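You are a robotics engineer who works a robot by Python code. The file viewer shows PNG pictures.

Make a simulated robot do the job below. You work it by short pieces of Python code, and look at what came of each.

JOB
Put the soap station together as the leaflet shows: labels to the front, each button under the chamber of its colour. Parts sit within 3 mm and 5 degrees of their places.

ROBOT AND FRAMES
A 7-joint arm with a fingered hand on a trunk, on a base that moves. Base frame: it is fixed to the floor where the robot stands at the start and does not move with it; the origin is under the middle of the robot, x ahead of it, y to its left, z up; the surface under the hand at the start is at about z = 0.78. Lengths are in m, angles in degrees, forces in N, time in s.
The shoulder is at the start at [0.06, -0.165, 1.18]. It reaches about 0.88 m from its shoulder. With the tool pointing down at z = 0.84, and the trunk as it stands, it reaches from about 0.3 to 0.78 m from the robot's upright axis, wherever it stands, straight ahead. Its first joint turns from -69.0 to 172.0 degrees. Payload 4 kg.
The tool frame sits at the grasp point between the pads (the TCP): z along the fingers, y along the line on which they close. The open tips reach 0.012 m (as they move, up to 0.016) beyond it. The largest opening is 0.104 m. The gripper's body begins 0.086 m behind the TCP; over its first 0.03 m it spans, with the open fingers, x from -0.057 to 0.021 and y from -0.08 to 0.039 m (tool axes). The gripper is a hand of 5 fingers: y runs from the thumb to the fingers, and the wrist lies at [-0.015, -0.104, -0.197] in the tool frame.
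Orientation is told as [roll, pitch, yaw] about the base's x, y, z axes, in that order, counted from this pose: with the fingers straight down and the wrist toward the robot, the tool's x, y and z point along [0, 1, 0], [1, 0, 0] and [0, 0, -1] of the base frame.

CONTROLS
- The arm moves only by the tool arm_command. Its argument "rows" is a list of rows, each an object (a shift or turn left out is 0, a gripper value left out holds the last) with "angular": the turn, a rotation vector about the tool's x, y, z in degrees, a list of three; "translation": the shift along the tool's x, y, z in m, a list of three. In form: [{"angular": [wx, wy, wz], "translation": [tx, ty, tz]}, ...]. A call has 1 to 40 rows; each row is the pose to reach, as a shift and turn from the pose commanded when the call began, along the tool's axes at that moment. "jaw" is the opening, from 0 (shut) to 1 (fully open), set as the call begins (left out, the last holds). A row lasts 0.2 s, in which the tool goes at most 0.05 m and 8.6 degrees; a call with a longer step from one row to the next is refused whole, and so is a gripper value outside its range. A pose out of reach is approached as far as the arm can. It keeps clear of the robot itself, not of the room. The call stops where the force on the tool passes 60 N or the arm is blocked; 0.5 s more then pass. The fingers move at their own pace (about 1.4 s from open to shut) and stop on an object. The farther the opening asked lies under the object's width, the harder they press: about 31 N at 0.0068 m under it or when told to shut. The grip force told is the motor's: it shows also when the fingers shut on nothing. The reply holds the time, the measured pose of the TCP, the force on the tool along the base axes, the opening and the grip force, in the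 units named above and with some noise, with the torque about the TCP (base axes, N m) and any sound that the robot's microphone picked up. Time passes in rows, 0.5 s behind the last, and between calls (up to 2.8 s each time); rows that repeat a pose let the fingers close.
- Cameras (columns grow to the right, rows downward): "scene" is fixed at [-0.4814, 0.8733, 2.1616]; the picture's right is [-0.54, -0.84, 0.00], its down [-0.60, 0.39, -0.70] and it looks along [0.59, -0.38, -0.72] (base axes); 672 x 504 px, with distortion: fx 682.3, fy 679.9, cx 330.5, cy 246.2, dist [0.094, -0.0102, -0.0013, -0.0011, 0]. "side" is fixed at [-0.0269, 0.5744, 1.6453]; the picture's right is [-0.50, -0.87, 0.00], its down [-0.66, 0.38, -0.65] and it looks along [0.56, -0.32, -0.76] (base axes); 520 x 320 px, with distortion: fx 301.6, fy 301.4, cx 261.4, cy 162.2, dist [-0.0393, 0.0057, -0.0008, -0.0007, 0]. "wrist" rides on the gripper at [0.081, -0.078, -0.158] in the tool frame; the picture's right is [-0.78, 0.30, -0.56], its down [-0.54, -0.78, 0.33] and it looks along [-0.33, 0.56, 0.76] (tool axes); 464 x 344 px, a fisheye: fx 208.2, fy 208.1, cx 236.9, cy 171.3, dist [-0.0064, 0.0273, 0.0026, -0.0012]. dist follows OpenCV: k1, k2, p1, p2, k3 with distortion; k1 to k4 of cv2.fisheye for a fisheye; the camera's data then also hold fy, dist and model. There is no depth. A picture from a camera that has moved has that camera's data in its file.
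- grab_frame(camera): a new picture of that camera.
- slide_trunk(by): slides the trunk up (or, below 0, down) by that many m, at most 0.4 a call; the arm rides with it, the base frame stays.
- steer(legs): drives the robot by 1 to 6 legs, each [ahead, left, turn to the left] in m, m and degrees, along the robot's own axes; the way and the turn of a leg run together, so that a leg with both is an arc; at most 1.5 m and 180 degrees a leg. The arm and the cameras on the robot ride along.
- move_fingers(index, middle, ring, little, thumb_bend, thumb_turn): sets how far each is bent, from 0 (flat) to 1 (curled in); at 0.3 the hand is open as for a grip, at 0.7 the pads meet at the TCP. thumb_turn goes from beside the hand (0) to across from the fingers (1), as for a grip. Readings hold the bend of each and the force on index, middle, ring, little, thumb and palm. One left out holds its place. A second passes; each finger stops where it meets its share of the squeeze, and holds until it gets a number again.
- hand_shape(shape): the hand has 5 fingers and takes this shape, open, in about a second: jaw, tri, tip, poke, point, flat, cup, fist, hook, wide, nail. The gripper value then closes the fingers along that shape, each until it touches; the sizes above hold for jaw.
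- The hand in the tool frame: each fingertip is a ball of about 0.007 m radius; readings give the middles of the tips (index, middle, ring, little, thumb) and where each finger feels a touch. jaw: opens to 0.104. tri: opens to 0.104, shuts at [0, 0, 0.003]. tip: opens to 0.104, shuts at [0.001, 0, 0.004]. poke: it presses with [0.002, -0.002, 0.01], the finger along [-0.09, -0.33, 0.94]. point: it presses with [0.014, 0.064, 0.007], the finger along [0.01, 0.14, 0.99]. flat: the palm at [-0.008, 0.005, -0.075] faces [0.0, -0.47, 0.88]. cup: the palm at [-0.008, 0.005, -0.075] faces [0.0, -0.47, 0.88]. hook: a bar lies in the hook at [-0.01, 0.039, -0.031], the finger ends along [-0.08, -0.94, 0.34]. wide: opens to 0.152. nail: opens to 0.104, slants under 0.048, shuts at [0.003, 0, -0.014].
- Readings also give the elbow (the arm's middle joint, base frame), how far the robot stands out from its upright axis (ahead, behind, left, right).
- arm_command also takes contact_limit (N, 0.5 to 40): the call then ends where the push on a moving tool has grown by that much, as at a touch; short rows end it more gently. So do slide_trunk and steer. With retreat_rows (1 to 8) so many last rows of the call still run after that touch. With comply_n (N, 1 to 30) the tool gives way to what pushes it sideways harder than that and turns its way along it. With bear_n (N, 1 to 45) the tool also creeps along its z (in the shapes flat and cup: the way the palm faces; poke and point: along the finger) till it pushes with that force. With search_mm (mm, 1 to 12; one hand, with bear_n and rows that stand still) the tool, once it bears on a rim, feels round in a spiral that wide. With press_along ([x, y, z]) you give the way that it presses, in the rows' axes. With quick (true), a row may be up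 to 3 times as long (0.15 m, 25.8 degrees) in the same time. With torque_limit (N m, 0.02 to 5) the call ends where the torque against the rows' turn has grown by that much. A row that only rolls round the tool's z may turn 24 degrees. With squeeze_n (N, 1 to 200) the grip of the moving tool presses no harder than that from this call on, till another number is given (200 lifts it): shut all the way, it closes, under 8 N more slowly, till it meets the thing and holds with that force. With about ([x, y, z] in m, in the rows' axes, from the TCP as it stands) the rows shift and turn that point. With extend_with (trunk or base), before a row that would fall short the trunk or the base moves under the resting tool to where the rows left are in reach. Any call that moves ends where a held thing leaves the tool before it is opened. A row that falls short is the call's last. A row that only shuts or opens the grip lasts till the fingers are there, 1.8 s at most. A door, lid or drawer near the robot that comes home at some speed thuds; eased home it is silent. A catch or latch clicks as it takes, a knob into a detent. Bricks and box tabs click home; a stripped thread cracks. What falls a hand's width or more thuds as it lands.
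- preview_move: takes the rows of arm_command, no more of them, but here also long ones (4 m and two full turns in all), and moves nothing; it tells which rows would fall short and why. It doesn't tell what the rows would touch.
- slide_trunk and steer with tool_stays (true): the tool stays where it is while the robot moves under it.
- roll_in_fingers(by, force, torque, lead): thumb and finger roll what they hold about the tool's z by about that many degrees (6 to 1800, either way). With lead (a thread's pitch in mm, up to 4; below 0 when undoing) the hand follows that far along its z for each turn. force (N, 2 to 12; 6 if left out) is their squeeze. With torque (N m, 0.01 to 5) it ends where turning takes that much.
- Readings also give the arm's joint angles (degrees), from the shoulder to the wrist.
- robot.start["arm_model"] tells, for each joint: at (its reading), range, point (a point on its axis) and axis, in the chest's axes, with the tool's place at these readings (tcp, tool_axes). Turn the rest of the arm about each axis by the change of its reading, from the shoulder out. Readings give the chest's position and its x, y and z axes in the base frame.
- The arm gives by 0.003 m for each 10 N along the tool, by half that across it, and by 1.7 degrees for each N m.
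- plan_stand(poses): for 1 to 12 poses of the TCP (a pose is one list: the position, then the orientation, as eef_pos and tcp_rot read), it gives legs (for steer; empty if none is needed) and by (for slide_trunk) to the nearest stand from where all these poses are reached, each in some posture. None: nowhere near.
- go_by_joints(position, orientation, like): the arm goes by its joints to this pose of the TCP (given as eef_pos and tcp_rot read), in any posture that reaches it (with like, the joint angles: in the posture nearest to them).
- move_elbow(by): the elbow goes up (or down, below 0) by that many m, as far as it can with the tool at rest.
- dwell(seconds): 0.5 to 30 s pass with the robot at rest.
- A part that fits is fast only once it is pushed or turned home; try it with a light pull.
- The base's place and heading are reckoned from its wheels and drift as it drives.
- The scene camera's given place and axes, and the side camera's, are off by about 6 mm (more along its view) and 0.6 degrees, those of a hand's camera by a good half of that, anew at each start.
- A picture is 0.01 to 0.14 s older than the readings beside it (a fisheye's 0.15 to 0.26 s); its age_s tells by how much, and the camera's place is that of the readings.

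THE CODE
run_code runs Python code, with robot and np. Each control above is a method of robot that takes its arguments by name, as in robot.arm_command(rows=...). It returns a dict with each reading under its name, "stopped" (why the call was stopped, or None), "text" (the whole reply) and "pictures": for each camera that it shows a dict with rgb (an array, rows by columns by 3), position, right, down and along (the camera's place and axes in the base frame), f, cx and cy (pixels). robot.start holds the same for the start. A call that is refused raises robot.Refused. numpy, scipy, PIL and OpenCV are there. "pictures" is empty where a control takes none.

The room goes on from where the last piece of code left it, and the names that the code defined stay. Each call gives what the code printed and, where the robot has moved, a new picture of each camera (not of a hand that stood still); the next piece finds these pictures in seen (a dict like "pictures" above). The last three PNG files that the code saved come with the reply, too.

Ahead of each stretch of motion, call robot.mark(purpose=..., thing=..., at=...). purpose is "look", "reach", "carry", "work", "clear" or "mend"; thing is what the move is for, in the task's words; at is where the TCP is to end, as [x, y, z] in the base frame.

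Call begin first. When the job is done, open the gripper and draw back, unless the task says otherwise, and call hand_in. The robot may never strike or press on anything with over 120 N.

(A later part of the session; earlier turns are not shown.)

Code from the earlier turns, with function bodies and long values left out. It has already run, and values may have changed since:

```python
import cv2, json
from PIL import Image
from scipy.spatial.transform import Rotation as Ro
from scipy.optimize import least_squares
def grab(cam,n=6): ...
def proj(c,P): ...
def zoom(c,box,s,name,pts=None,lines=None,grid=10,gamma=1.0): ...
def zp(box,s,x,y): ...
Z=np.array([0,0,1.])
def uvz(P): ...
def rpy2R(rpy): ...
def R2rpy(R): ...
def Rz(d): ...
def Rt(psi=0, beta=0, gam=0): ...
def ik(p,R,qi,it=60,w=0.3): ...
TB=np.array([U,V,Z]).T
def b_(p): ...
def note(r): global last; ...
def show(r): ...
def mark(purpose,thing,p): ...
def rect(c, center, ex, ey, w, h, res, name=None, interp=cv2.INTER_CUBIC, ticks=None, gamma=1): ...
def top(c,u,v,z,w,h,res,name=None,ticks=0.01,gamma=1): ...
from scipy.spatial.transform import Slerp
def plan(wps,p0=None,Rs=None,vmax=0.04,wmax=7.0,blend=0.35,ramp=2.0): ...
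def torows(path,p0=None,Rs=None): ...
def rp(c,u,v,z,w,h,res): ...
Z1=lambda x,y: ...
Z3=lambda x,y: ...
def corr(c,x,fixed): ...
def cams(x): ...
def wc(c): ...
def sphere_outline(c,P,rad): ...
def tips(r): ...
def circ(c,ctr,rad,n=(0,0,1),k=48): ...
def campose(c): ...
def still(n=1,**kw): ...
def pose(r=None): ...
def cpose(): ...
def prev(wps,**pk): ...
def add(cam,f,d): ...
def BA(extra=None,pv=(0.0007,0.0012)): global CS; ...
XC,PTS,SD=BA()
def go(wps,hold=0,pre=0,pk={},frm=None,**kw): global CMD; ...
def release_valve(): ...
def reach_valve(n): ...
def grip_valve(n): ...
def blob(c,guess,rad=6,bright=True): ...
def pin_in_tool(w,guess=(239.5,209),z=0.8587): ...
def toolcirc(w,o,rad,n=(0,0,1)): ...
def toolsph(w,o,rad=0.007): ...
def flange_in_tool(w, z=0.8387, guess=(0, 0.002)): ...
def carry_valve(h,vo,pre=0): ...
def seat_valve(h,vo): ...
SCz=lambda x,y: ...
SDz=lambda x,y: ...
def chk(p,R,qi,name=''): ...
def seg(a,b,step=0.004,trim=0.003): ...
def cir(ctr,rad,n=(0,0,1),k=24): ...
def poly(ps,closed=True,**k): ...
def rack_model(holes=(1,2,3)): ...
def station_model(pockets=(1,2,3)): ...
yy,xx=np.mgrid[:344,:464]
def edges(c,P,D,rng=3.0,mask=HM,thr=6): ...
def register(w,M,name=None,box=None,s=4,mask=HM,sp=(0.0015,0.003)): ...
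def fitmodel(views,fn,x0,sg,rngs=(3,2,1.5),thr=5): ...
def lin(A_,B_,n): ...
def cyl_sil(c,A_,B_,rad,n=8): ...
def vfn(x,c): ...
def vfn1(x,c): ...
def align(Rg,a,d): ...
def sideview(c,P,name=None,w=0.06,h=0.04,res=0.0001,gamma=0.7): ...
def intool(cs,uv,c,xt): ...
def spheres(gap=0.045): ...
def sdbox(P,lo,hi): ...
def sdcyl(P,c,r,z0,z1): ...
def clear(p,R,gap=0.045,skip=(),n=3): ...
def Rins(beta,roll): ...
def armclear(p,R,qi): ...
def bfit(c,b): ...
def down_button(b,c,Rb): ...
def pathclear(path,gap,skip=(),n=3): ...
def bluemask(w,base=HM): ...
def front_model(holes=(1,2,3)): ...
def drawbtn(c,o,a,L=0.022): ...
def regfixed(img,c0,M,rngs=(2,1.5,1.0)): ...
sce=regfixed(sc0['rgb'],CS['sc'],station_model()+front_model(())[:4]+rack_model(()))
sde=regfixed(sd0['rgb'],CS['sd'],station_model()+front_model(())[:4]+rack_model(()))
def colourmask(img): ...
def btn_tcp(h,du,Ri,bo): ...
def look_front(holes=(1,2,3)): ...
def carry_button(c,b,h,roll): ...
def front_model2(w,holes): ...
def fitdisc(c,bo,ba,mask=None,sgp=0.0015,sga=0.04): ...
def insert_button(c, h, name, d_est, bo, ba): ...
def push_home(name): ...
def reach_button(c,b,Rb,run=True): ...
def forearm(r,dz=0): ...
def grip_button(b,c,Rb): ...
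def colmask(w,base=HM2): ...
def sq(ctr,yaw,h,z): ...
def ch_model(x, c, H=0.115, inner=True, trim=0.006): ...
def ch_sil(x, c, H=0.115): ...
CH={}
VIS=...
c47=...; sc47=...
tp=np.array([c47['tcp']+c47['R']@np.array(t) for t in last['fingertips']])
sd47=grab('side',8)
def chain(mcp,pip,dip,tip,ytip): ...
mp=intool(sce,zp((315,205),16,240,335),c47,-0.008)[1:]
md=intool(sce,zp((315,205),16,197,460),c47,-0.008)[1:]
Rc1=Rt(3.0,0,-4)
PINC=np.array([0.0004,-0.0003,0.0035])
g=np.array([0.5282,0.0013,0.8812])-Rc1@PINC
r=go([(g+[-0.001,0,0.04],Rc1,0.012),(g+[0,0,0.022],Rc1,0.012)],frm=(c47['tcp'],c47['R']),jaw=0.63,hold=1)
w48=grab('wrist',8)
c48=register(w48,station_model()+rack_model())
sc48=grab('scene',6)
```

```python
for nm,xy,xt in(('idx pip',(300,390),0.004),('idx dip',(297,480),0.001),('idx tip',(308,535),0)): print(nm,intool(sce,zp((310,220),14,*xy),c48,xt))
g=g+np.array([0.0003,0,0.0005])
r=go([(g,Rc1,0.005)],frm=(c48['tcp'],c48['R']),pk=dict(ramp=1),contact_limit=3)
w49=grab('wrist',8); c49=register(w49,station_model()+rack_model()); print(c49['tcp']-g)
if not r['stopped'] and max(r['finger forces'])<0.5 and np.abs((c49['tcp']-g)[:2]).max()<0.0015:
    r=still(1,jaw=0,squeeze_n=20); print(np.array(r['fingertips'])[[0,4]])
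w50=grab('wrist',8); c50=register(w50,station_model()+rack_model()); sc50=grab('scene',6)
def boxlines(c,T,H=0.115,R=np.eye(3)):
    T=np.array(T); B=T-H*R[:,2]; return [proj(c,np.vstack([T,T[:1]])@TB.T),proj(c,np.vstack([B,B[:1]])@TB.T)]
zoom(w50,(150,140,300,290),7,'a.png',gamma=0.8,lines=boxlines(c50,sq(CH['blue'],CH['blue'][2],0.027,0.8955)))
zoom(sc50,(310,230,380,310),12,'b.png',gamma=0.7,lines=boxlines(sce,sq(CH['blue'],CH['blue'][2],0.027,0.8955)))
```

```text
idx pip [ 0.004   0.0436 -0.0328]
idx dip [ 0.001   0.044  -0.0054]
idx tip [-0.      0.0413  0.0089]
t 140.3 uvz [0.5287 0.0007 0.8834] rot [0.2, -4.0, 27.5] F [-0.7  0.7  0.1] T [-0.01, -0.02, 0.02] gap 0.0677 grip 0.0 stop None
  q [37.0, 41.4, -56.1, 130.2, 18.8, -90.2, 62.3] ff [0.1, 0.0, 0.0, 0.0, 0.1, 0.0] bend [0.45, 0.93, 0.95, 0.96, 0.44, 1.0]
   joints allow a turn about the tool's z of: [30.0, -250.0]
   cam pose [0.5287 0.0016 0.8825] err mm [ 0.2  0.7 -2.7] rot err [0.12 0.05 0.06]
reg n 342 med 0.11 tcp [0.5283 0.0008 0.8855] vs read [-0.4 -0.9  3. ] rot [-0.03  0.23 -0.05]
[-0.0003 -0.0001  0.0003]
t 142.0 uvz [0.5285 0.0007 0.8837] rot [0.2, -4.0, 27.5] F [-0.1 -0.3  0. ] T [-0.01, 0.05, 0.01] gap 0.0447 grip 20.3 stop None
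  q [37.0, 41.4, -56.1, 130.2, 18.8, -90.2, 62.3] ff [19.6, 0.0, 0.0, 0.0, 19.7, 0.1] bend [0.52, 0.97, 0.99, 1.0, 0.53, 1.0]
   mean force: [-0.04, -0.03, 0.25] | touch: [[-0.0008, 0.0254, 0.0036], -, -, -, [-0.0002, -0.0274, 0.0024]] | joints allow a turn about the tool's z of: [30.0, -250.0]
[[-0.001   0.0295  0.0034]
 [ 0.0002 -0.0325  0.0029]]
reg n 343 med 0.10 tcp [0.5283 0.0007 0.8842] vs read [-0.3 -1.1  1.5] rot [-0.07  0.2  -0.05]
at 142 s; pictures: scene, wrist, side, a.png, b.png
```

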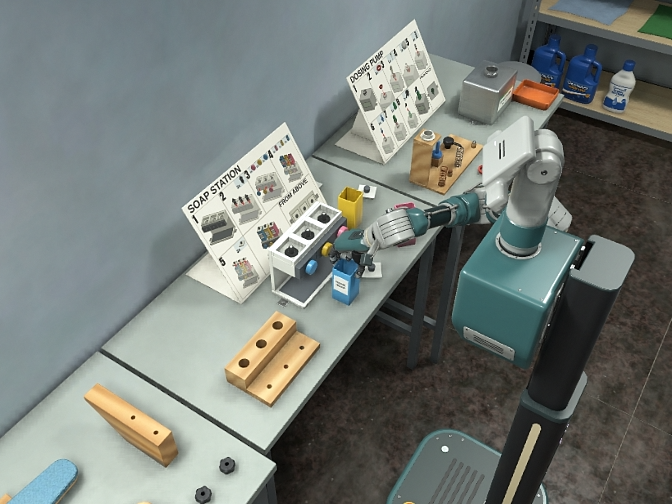

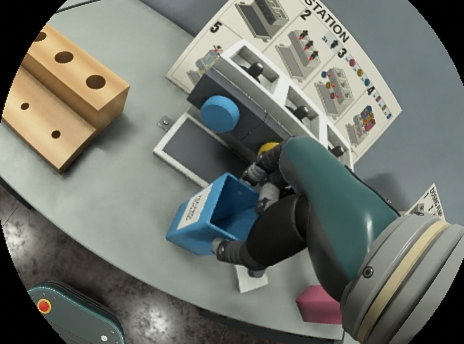

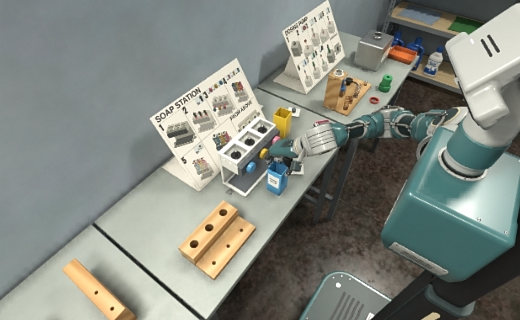

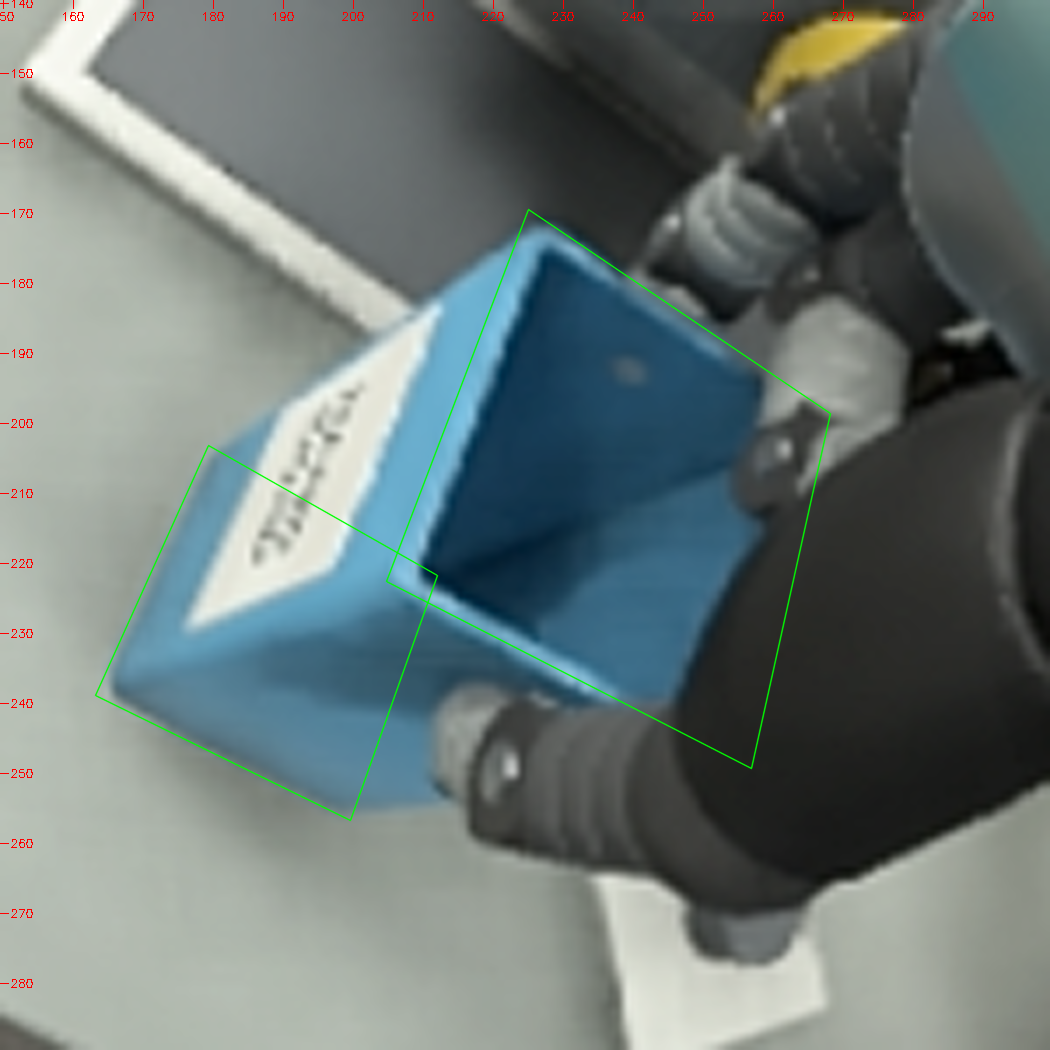

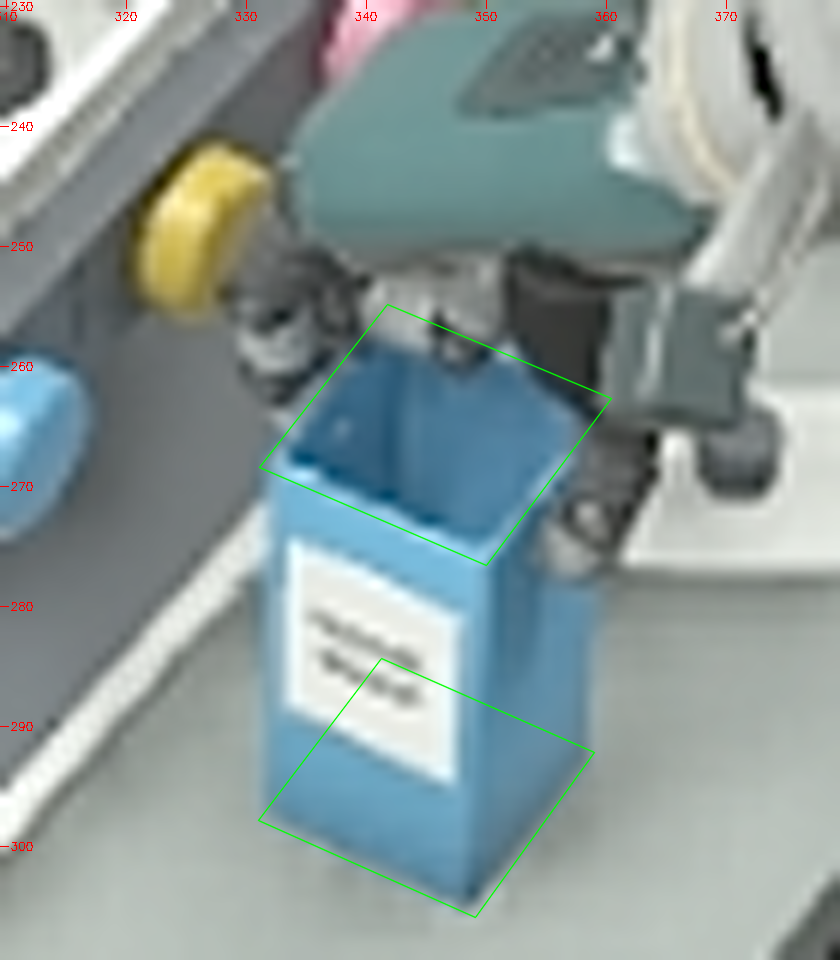

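```python
H=0.115; HW=0.0262
def box_parts(c,Pt,Rb_,hw=HW):
    # edges of a chamber with top centre Pt and axes Rb_ (table frame) that can be seen: inner rim, outline
    cp=uvz(c['position']); sg=((1,1),(1,-1),(-1,-1),(-1,1)); key=id(c)
    T=[Pt+Rb_@np.array([a*hw,b*hw,0]) for a,b in sg]; I=[Pt+Rb_@np.array([a*0.0243,b*0.0243,0]) for a,b in sg]; dn=-H*Rb_[:,2]
    if key not in VIS: VIS[key]=[(cp-(T[i]+T[(i+1)%4])/2)@((T[i]+T[(i+1)%4])/2-Pt)>0 for i in range(4)]
    fc=VIS[key]; M=[]
    def part(a,b,n,t=0.15): return lin(a+(b-a)*t,a+(b-a)*(1-t),n)
    for i in range(4):
        j=(i+1)%4
        if c['model']=='fisheye': M.append(part(I[i],I[j],12))
        M.append(part(T[i]+dn,T[j]+dn,12) if fc[i] else part(T[i],T[j],8))
        if fc[i]!=fc[j]:
            q=T[j]+(Pt-T[j])*0.022; M.append(part(q,q+dn,22,0.05))
    return M
def fitbox(views,Pt,Rb_,sg=(0.002,0.002,0.0012,0.02,0.02,0.03),rngs=(3,2,1.2)):
    global VIS; VIS={}
    f=lambda x:(Pt+x[:3],Ro.from_rotvec(x[3:6]).as_matrix()@Rb_)
    x,pp=fitmodel(views,lambda x,c:box_parts(c,*f(x)),np.zeros(6),sg,rngs=rngs,thr=4); P,R=f(x)
    print('top',P,'bottom',P-H*R[:,2],'rot',Ro.from_matrix(R).as_euler('xyz',degrees=True).round(2)); return P,R,pp
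def withimg(c,w): c=dict(c); c['rgb']=w['rgb']; return c
HM3=np.zeros((344,464),np.uint8); cv2.fillPoly(HM3,[np.array([(238,180),(252,148),(290,128),(330,130),(464,220),(464,344),(335,344),(305,265),(255,277),(213,264),(208,235),(243,235),(252,214),(252,190)])],1); HM3[np.hypot(xx-236.9,yy-171.3)>232]=1
Pt,Rb_,pp=fitbox([(c50,HM3),(withimg(sce,sc50),None)],np.array([0.5282,0.0013,0.8955]),Rz(3.0))
p,R=c50['tcp'],c50['R']; hp=R.T@(Pt-p); hR=R.T@Rb_
def tcp_for(bottom,Rbox,hp,hR):
    R=Rbox@hR.T; return np.array(bottom)+H*Rbox[:,2]-R@hp,R
tg,Rg=tcp_for([PTS['p1'][0],PTS['p1'][1],0.957],Rz(89.9),hp,hR); mid=Slerp([0,1],Ro.from_matrix([R,Rg])); print(tg,R2rpy(Rg))
wps=[(p+[0,0,0.04],R,0.016),(np.array([0.53,0.01,1.0]),mid(0.3).as_matrix()),(np.array([0.55,0.025,tg[2]+0.025]),mid(0.62).as_matrix()),(tg+[-0.005,0,0.02],Rg),(tg,Rg,0.015)]
path=plan(wps,p,R); print(len(path)); 
for a,b in path: print((a+b@(hp-H*hR[:,2])).round(3),end=' ')
txt=robot.preview_move(rows=torows(path,p,R))['text'].split('\n')[0]; print(txt)
if 'every row' in txt:
    mark('carry','blue chamber',tg-[0,0,0.028])
    r=go(wps,frm=(p,R),hold=1); print(np.array(r['fingertips'])[[0,4]])
    w51=grab('wrist',8); sc51=grab('scene',8); sd51=grab('side',8)
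    c51=register(w51,station_model((2,3))+rack_model(),mask=colmask(w51,HM3)&(HM3|(bluemask(w51,HM3))))
    p,R=c51['tcp'],c51['R']
    Pt,Rb_,pp=fitbox([(c51,HM3),(withimg(sce,sc51),None),(withimg(sde,sd51),None)],p+R@hp,R@hR)
    zoom(w51,(140,140,300,300),7,'a.png',gamma=0.8,pts=pp[0],lines=[proj(c51,np.array(sq(PTS['p1'],0,0.028,0.9456)*2)@TB.T)])
    Image.fromarray(np.hstack([zoom(sc51,(260,185,320,270),10,None,gamma=0.8,pts=pp[1]),zoom(sd51,(210,98,258,166),12.5,None,gamma=0.8,pts=pp[2])])).save('b.png')
```

```text
top [0.5272 0.0009 0.896 ] bottom [0.528  0.0011 0.781 ] rot [ 0.11 -0.4   2.31]
[0.6514 0.064  1.0602] [-0.1577 -3.607  90.6076]
19
[0.528 0.001 0.785] [0.528 0.001 0.796] [0.528 0.001 0.812] [0.528 0.002 0.829] [0.529 0.004 0.848] [0.529 0.007 0.868] [0.529 0.009 0.887] [0.532 0.012 0.907] [0.537 0.015 0.928] [0.542 0.019 0.948] [0.546 0.022 0.969] [0.557 0.028 0.981] [0.576 0.035 0.981] [0.596 0.043 0.98 ] [0.615 0.051 0.979] [0.635 0.059 0.977] [0.647 0.063 0.971] [0.65  0.063 0.96 ] [0.651 0.063 0.957] every row is in reach
t 146.3 uvz [0.653  0.0636 1.0602] rot [-0.4, -3.9, 114.8] F [ 0.7  0.2 -0.5] T [0.01, -0.02, 0.0] gap 0.044 grip 19.7 stop None
  q [70.9, 23.4, -44.8, 77.4, 91.5, -91.2, -43.3] ff [20.4, 0.1, 0.0, 0.1, 20.4, 0.0] bend [0.52, 1.0, 1.0, 1.0, 0.54, 1.0]
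   touch: [[-0.0015, 0.026, 0.0032], -, -, -, [-0.0021, -0.0283, 0.0026]] | joints allow a turn about the tool's z of: [230.0, -70.0]
   cam pose [0.6518 0.0642 1.0599] err mm [ 0.4  0.1 -0.3] rot err [ 0.25 -0.27 -0.08]
[[-0.002   0.0308  0.0046]
 [-0.002  -0.0337  0.0025]]
reg n 454 med 0.10 tcp [0.6534 0.064  1.0598] vs read [ 1.6 -0.1 -0.1] rot [ 0.07 -0.06  0.16]
top [0.6543 0.0635 1.0714] bottom [0.6571 0.0643 0.9564] rot [-1.4  -0.32 92.22]
at 146 s; pictures: scene, wrist, side, a.png, b.png
```

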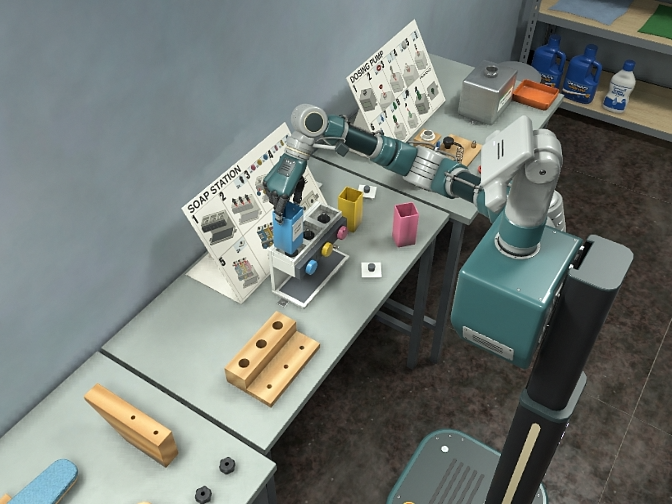

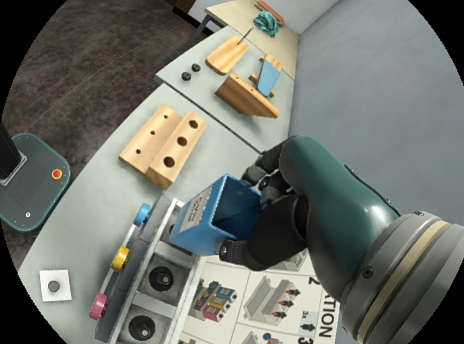

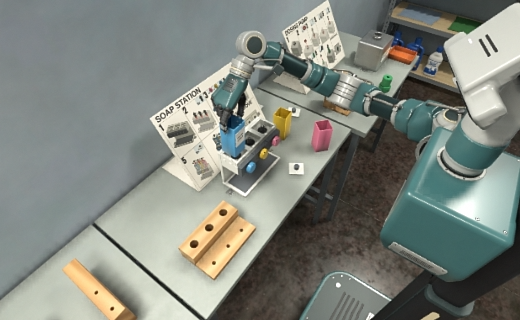

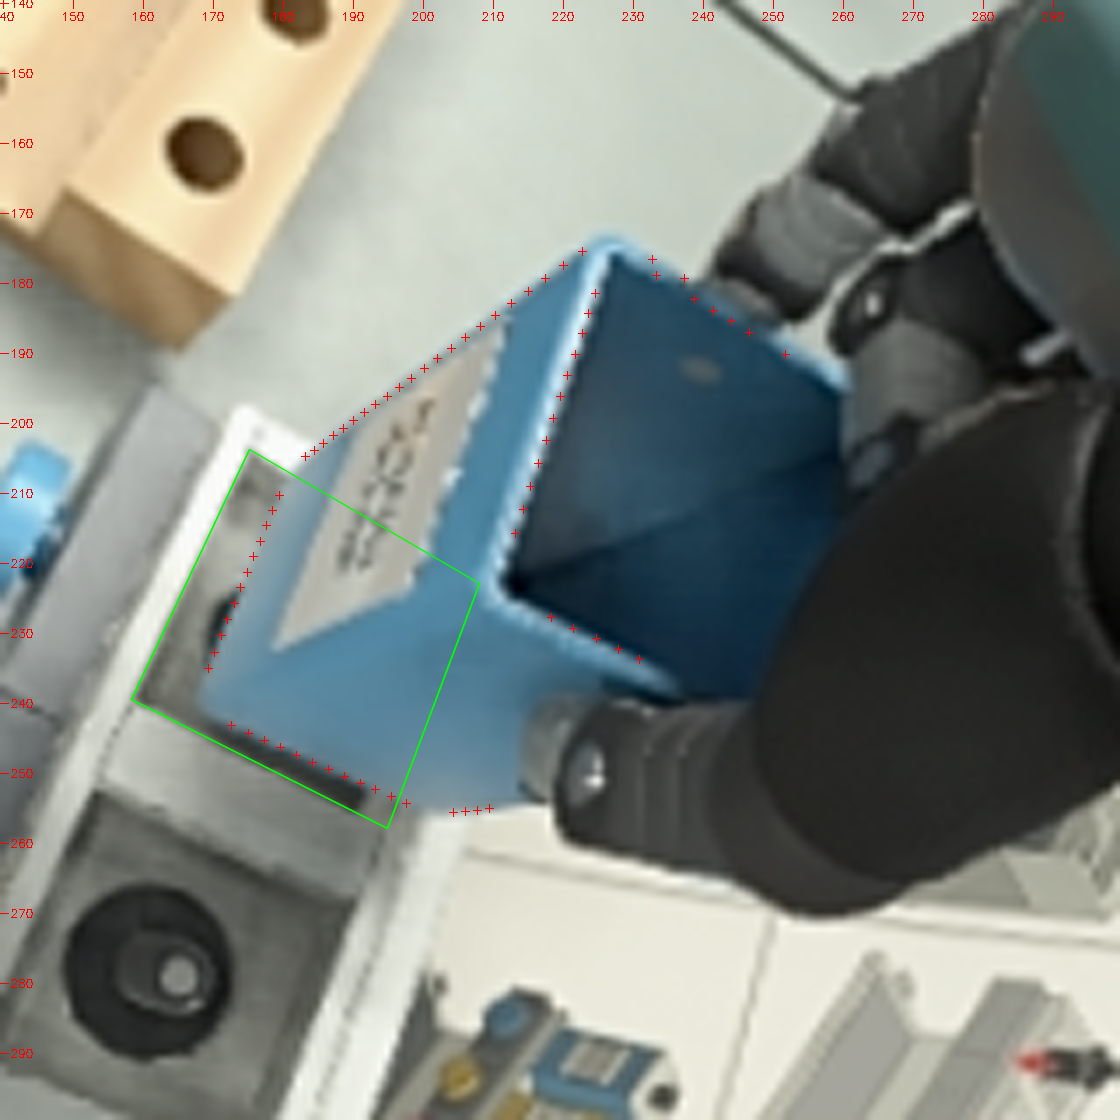

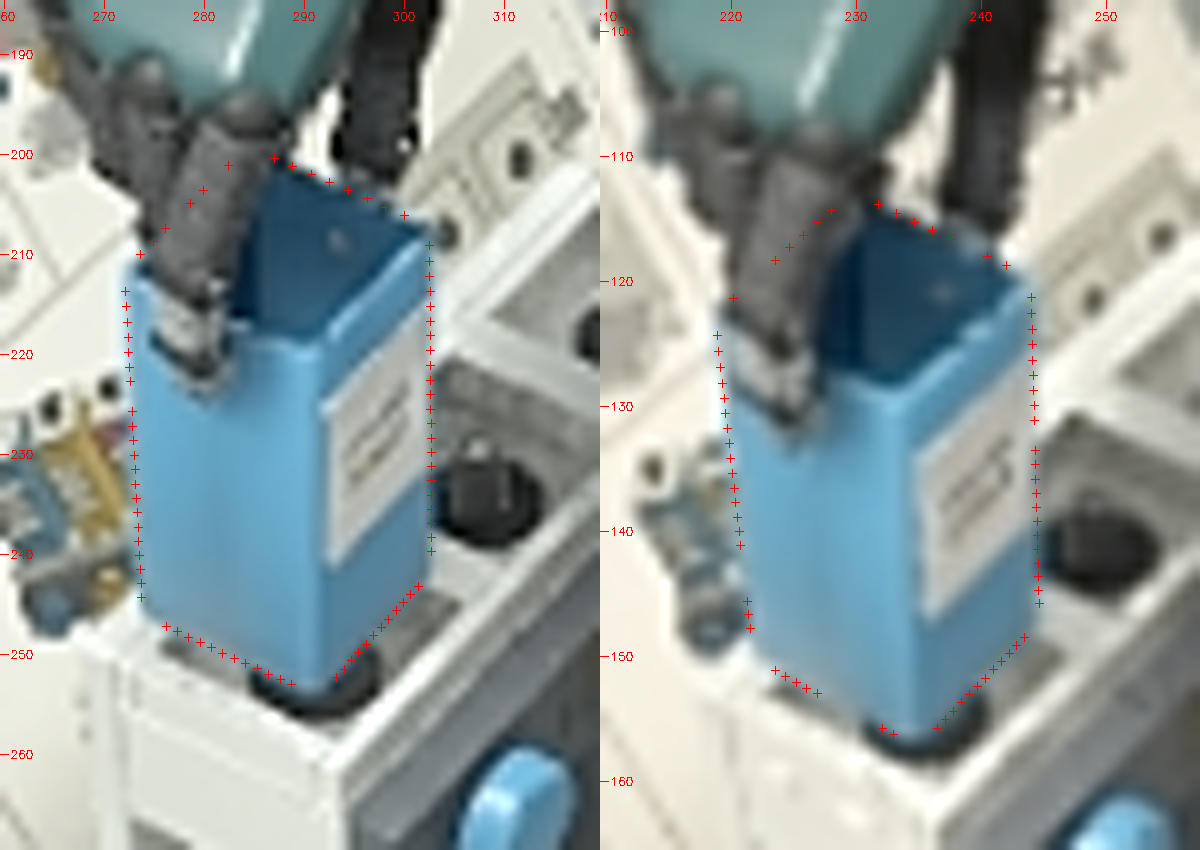

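```python
def look_box(pockets,hp,hR,extra=[],names=('a.png','b.png'),pk='p1'):
    w=grab('wrist',8); sc=grab('scene',8); sd=grab('side',8)
    im=w['rgb'].astype(int); near=np.zeros_like(HM3); cv2.fillPoly(near,[np.array([(158,240),(176,198),(226,166),(270,195),(260,262),(196,262)])],1)
    c=register(w,station_model(pockets)+rack_model()+extra,mask=HM3|near)
    p,R=c['tcp'],c['R']; views=[(c,HM3),(withimg(sce,sc),None),(withimg(sde,sd),None)]
    Pt,Rb_,pp=fitbox(views,p+R@hp,R@hR)
    zoom(w,(140,140,300,300),6,names[0],gamma=0.8,pts=pp[0],lines=[proj(c,np.array(sq(PTS[pk],0,0.028,0.9456)*2)@TB.T)])
    u0,v0=proj(sce,b_(Pt-0.06*Z))[0].astype(int); u1,v1=proj(sde,b_(Pt-0.06*Z))[0].astype(int)
    Image.fromarray(np.hstack([zoom(sc,(u0-30,v0-42,u0+30,v0+43),8,None,gamma=0.8,pts=pp[1]),zoom(sd,(u1-24,v1-34,u1+24,v1+34),10,None,gamma=0.8,pts=pp[2])])).save(names[1])
    return c,Pt,Rb_,R.T@(Pt-p),R.T@Rb_
hp=R.T@(Pt-p); hR=R.T@Rb_
tg,Rg=tcp_for([PTS['p1'][0],PTS['p1'][1],0.9515],Rz(89.9),hp,hR)
r=go([(tg,Rg,0.004)],frm=(p,R),pk=dict(ramp=1))
c52,Pt,Rb_,hp,hR=look_box((2,3),hp,hR); print(Pt-H*Rb_[:,2]-PTS['p1'])
```

```text
t 147.4 uvz [0.6489 0.0624 1.0551] rot [1.4, -3.5, 112.8] F [-0.3  0.3 -1.1] T [-0.02, -0.05, 0.02] gap 0.044 grip 20.1 stop None
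  q [70.3, 23.8, -45.0, 78.1, 91.2, -91.0, -40.4] ff [20.1, 0.0, 0.0, 0.1, 20.1, 0.0] bend [0.52, 1.0, 1.0, 1.0, 0.54, 1.0]
   touch: [[-0.0009, 0.026, 0.0027], -, -, -, [-0.001, -0.0281, 0.0035]] | joints allow a turn about the tool's z of: [230.0, -70.0]
   cam pose [0.6499 0.0632 1.0558] err mm [-0.1 -0.4  0.8] rot err [0.04 0.29 0.24]
reg n 435 med 0.11 tcp [0.6503 0.0629 1.0551] vs read [ 0.4 -0.3 -0.6] rot [-0.02 -0.03  0.13]
top [0.6513 0.0626 1.0657] bottom [0.6482 0.0629 0.9508] rot [ 1.57 -0.12 89.07]
[-0.0029 -0.0002  0.0051]
at 147 s; pictures: scene, wrist, side, a.png, b.png
```

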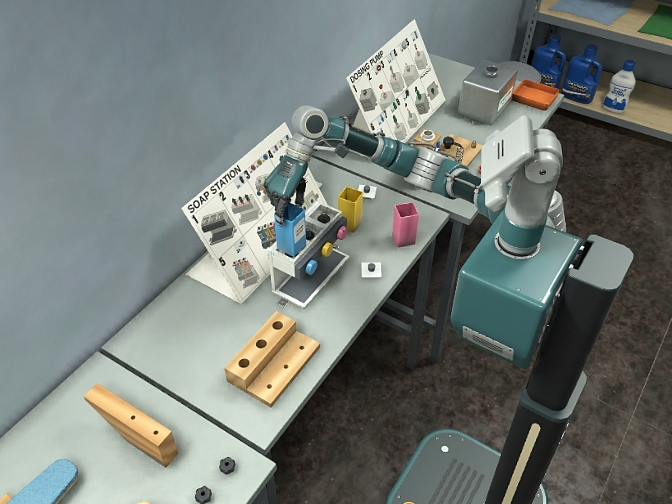

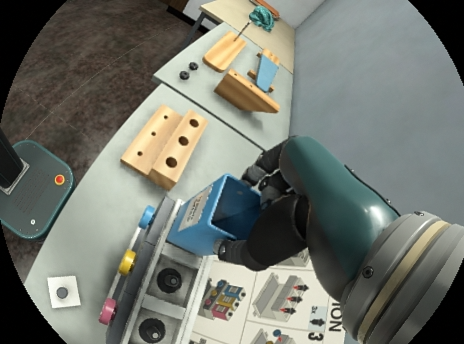

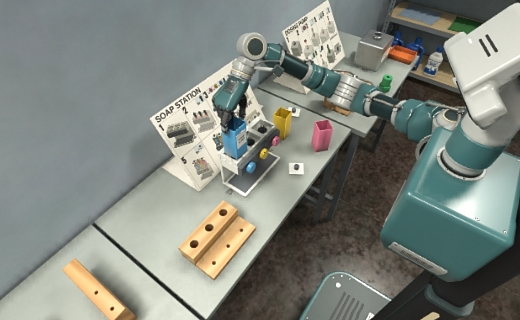

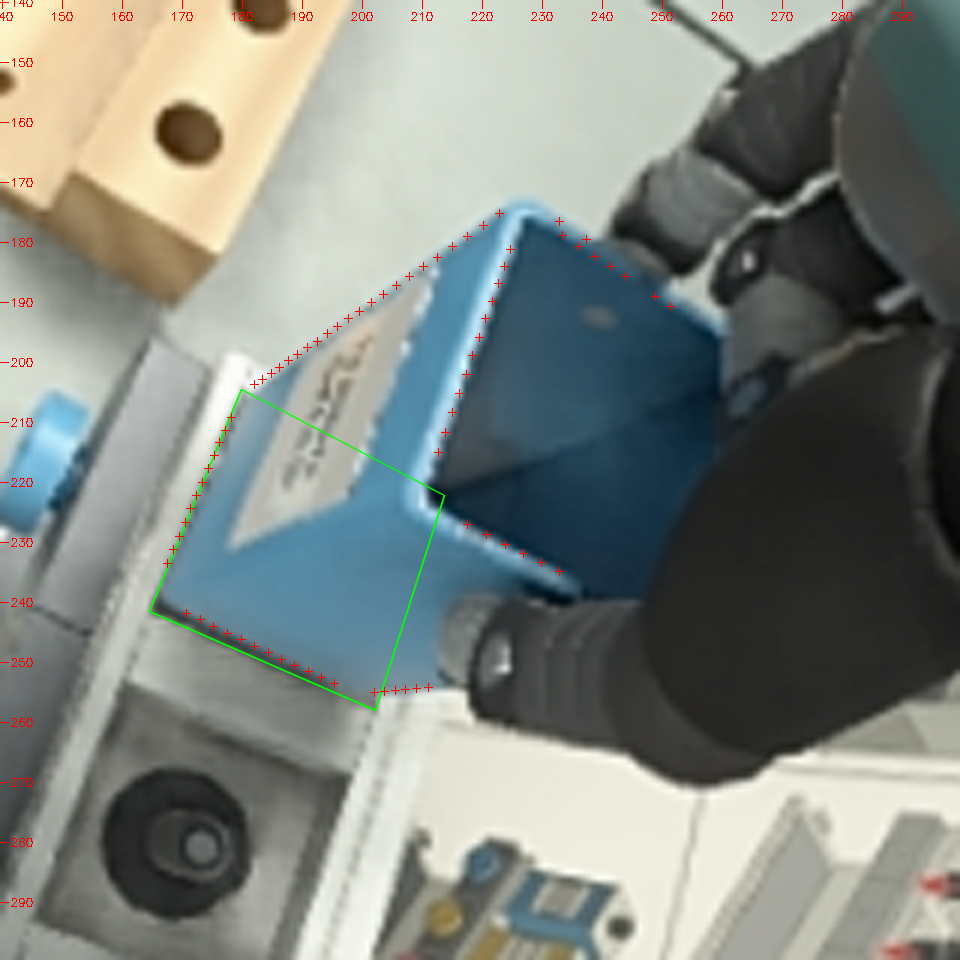

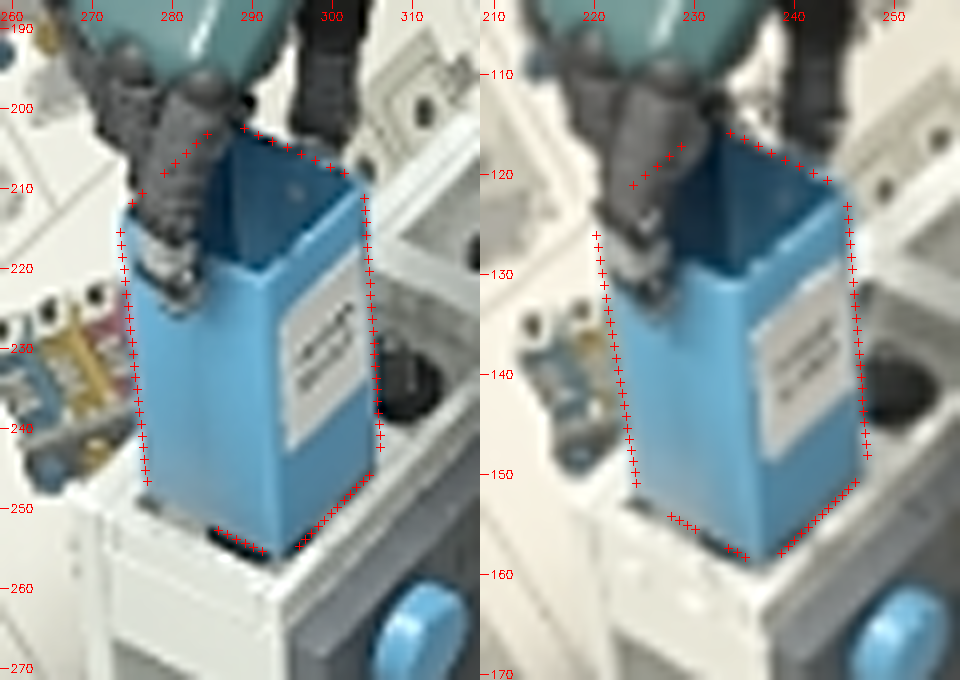

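```python
c53,Pt,Rb_,hp,hR=look_box((2,3),hp,hR); print(Pt-H*Rb_[:,2]-PTS['p1'])
print(Ro.from_matrix(hR@(c50['R'].T@Rz(2.31)).T).as_rotvec(degrees=True),hp)
```

```text
reg n 435 med 0.10 tcp [0.6503 0.0629 1.0552] vs read [ 0.4 -0.3 -0.6] rot [-0.02 -0.04  0.13]
top [0.6514 0.0626 1.0657] bottom [0.6481 0.0629 0.9507] rot [ 1.6  -0.12 88.98]
[-0.003  -0.0002  0.0051]
[-0.5065  0.1211 -1.38  ] [-0.0008  0.0004 -0.0105]
at 147 s; pictures: a.png, b.png
```

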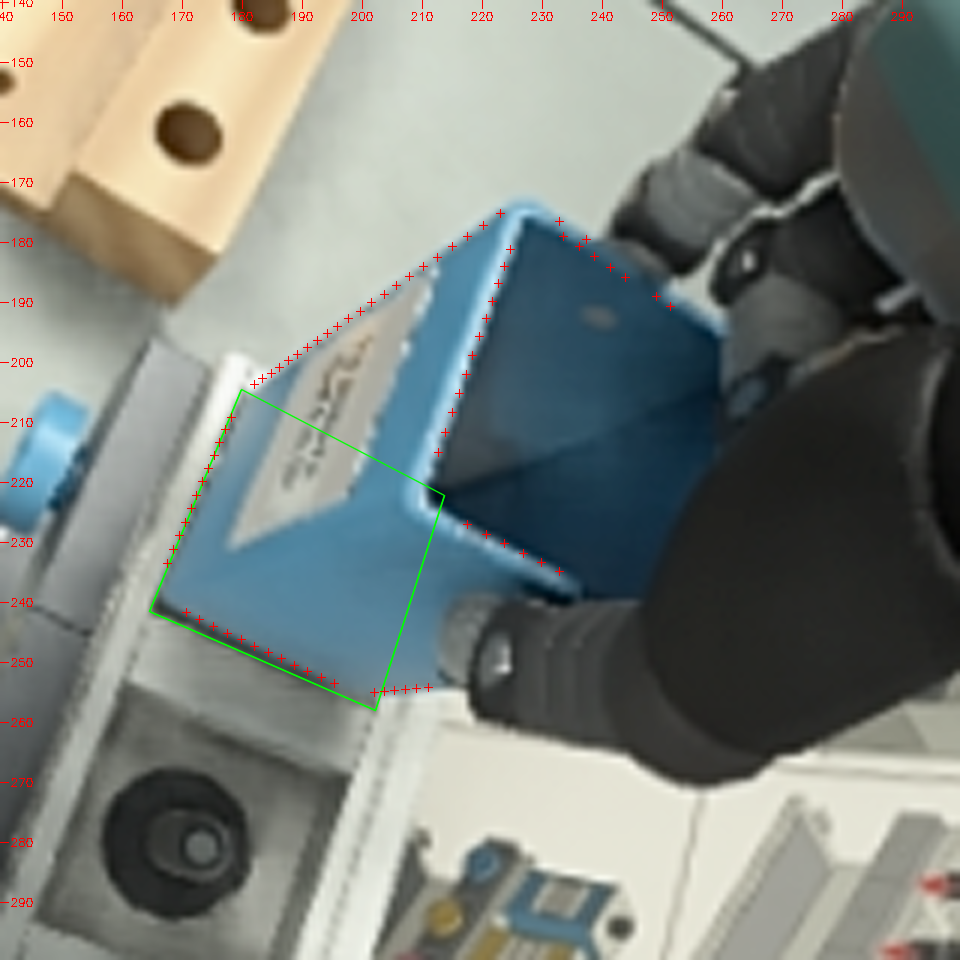

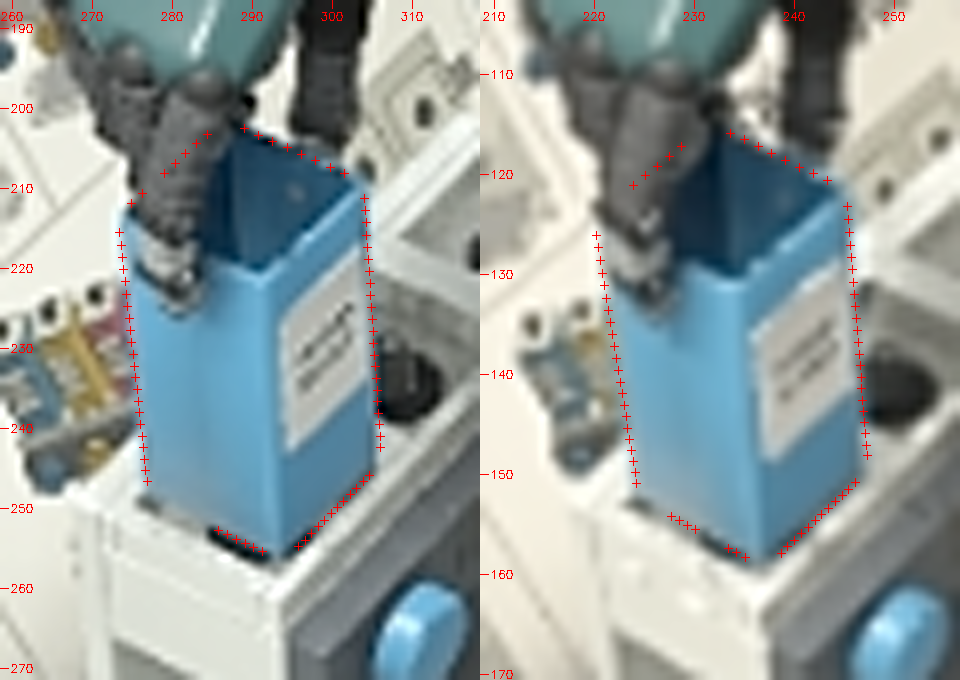

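```python
c54,Pt,Rb_,hp2,hR2=look_box((2,3),hp,hR)
print('foot off',Pt-H*Rb_[:,2]-PTS['p1'], hp2)
print(last['finger forces'],last['touch'])
```

```text
reg n 435 med 0.10 tcp [0.6503 0.0628 1.0551] vs read [ 0.4 -0.3 -0.6] rot [-0.02 -0.03  0.12]
top [0.6514 0.0626 1.0656] bottom [0.6481 0.0629 0.9507] rot [ 1.61 -0.15 89.01]
foot off [-0.003  -0.0002  0.005 ] [-0.0008  0.0004 -0.0105]
[20.1, 0.0, 0.0, 0.1, 20.1, 0.0] [[-0.0009, 0.026, 0.0027], None, None, None, [-0.001, -0.0281, 0.0035]]
at 147 s; pictures: a.png, b.png
```

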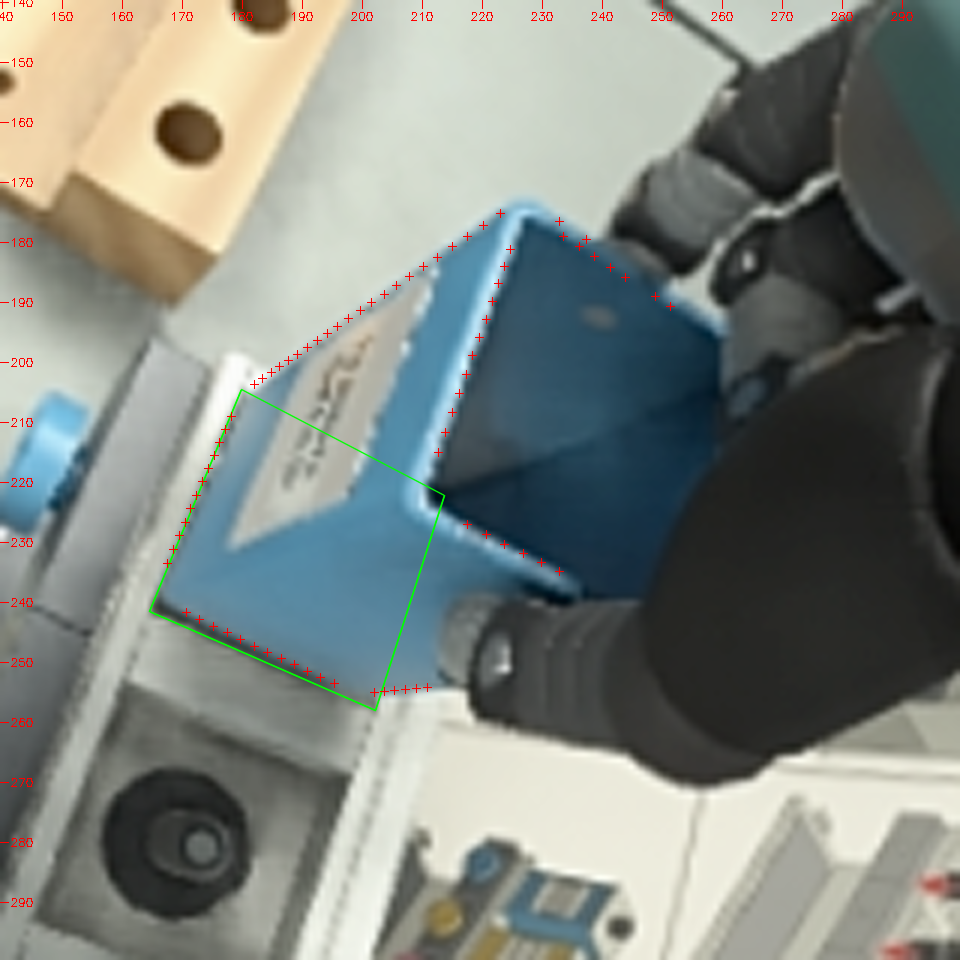

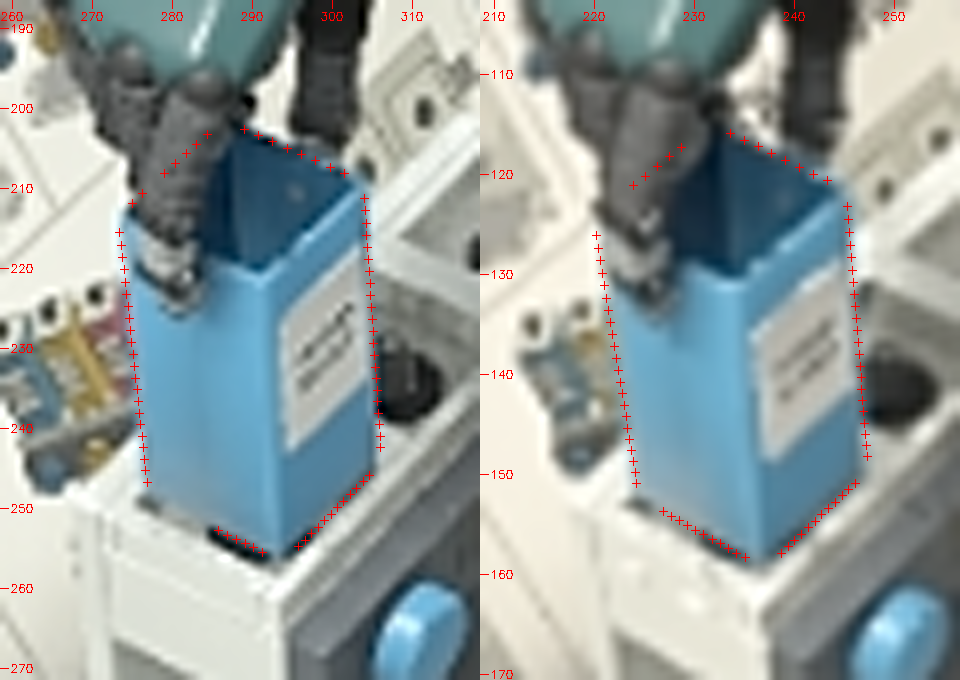

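```python
hp,hR=hp2,hR2
p1=PTS['p1']
t1,Rg=tcp_for([p1[0],p1[1],0.9503],Rz(89.9),hp,hR)
t2,_=tcp_for([p1[0],p1[1],0.926],Rz(89.9),hp,hR)
print(t1,t2)
mark('carry','blue chamber',t2)
r=go([(t1,Rg,0.002),(t2,Rg,0.004)],frm=(c54['tcp'],c54['R']),pk=dict(wmax=1.0,blend=0.1,ramp=1),contact_limit=5)
c55,Pt,Rb_,hp2,hR2=look_box((2,3),hp,hR)
print('foot off',Pt-H*Rb_[:,2]-PTS['p1'], hp2)
```

```text
[0.6503 0.0633 1.0548] [0.6503 0.0633 1.0305]
t 150.1 uvz [0.649  0.0629 1.0334] rot [-0.4, -3.6, 113.6] F [ 0.  -0.1  1.4] T [-0.01, -0.04, 0.0] gap 0.044 grip 19.8 stop stopped in row 9: the force on the tool changed by as much as was asked; the commanded pose now lies on the row's line, as far along as the tool got
  q [67.7, 24.4, -45.3, 79.6, 89.6, -88.8, -42.7] ff [20.3, 0.0, 0.0, 0.0, 20.5, 0.0] bend [0.52, 1.0, 1.0, 1.0, 0.55, 1.0]
   touch: [[-0.0006, 0.0256, 0.0033], -, -, -, [-0.0006, -0.0276, 0.003]] | joints allow a turn about the tool's z of: [220.0, -110.0] | stopped in row 9: the force on the tool changed by as much as was asked; the commanded pose now lies on the row's line, as far along as the tool got
   cam pose [0.6491 0.0631 1.0336] err mm [-1.2 -0.2  3.2] rot err [-0.03 -0.25  0.02]
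reg n 426 med 0.10 tcp [0.6507 0.0641 1.0332] vs read [ 1.6  1.  -0.4] rot [0.04 0.05 0.21]
top [0.6514 0.0636 1.0455] bottom [0.6518 0.0644 0.9305] rot [-0.21 -0.43 90.76]
foot off [ 0.0007  0.0013 -0.0152] [-0.0008  0.0002 -0.0122]
at 150 s; pictures: scene, wrist, side, a.png, b.png
```

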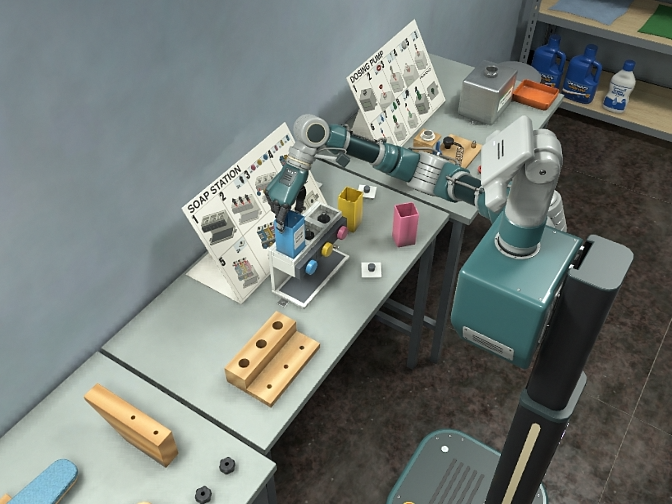

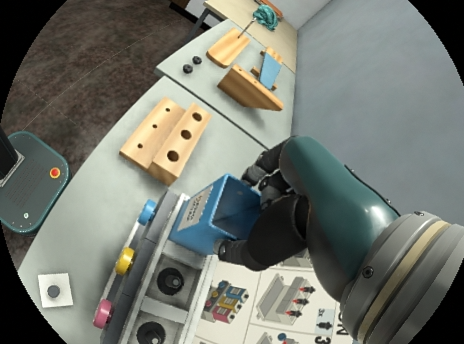

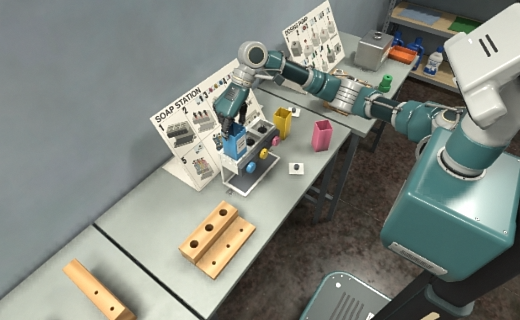

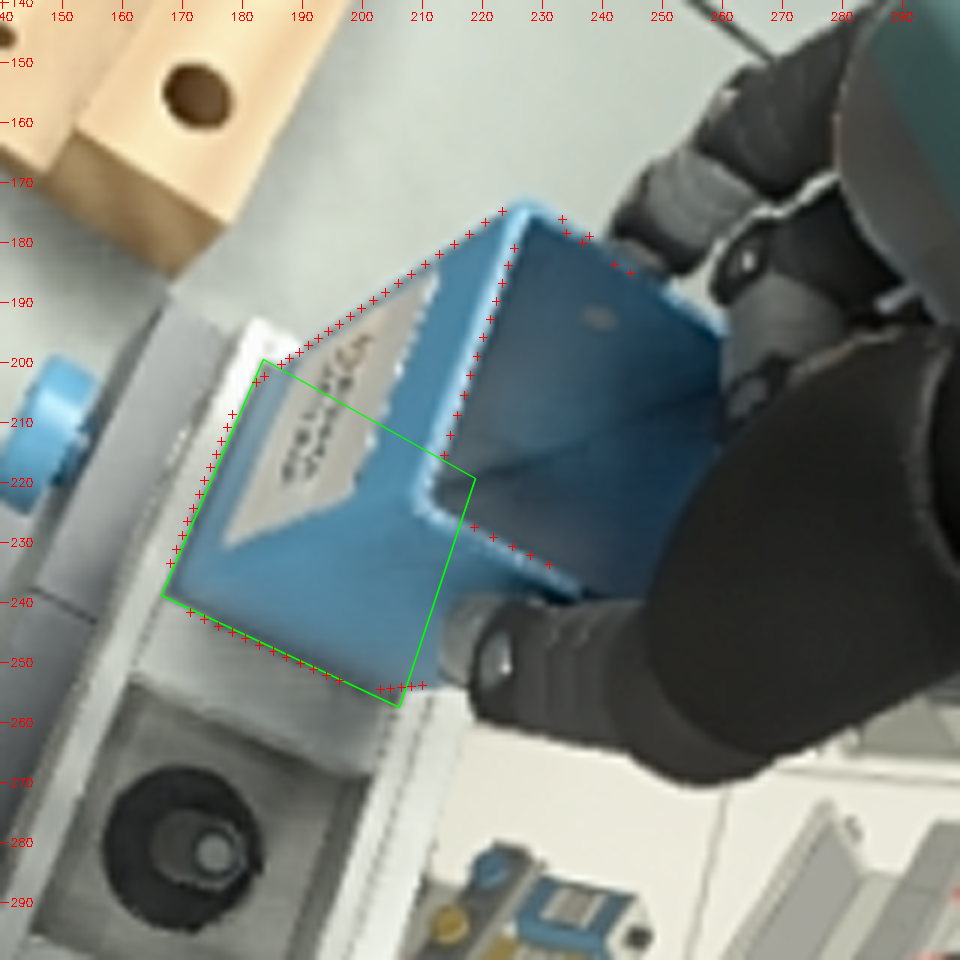

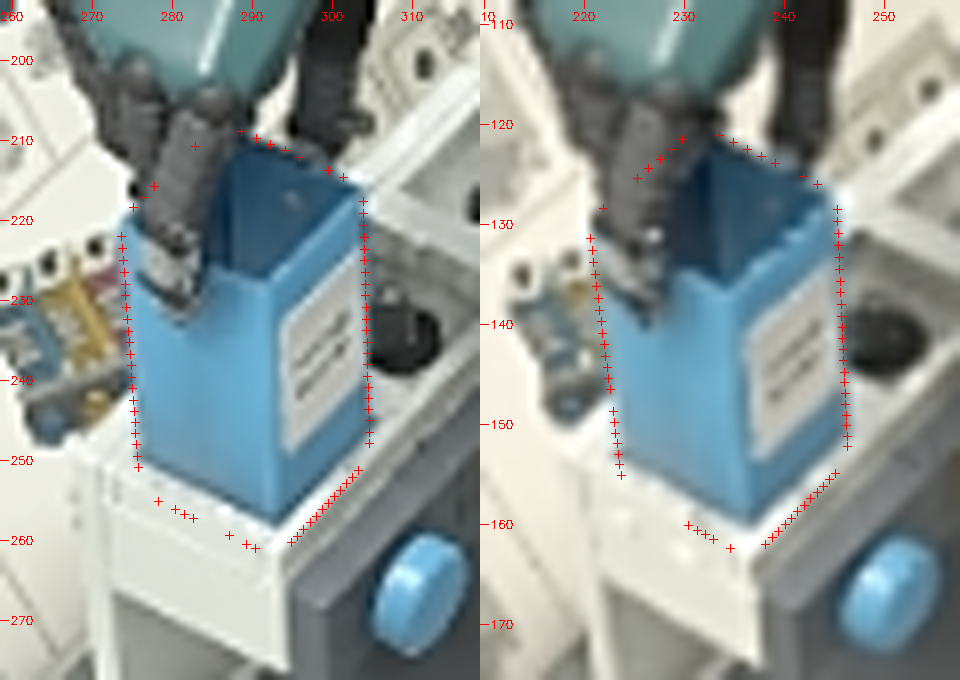

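```python
p0,R0=cpose()
mark('work','blue chamber',p0-[0,0,0.003])
r=go([(p0-[0,0,0.011],R0,0.002)],frm=(p0,R0),pk=dict(ramp=0.5),contact_limit=20)
```

```text
t 151.5 uvz [0.6483 0.0629 1.0322] rot [-0.8, -3.8, 113.8] F [ 1.9  0.6 15.9] T [-0.15, -0.06, 0.07] gap 0.0446 grip 19.8 stop None
  q [67.3, 24.4, -45.2, 79.6, 89.4, -88.4, -43.3] ff [21.7, 0.1, 0.1, 0.1, 21.5, 0.0] bend [0.52, 1.0, 1.0, 1.0, 0.57, 1.0]
   touch: [[-0.0009, 0.0258, 0.003], -, -, -, [-0.0007, -0.0283, 0.0036]] | joints allow a turn about the tool's z of: [220.0, -110.0]
   cam pose [0.6504 0.0638 1.0323] err mm [1.2 0.7 9.6] rot err [ 0.4  -0.56  0.09]
at 152 s; pictures: scene, wrist, side
```

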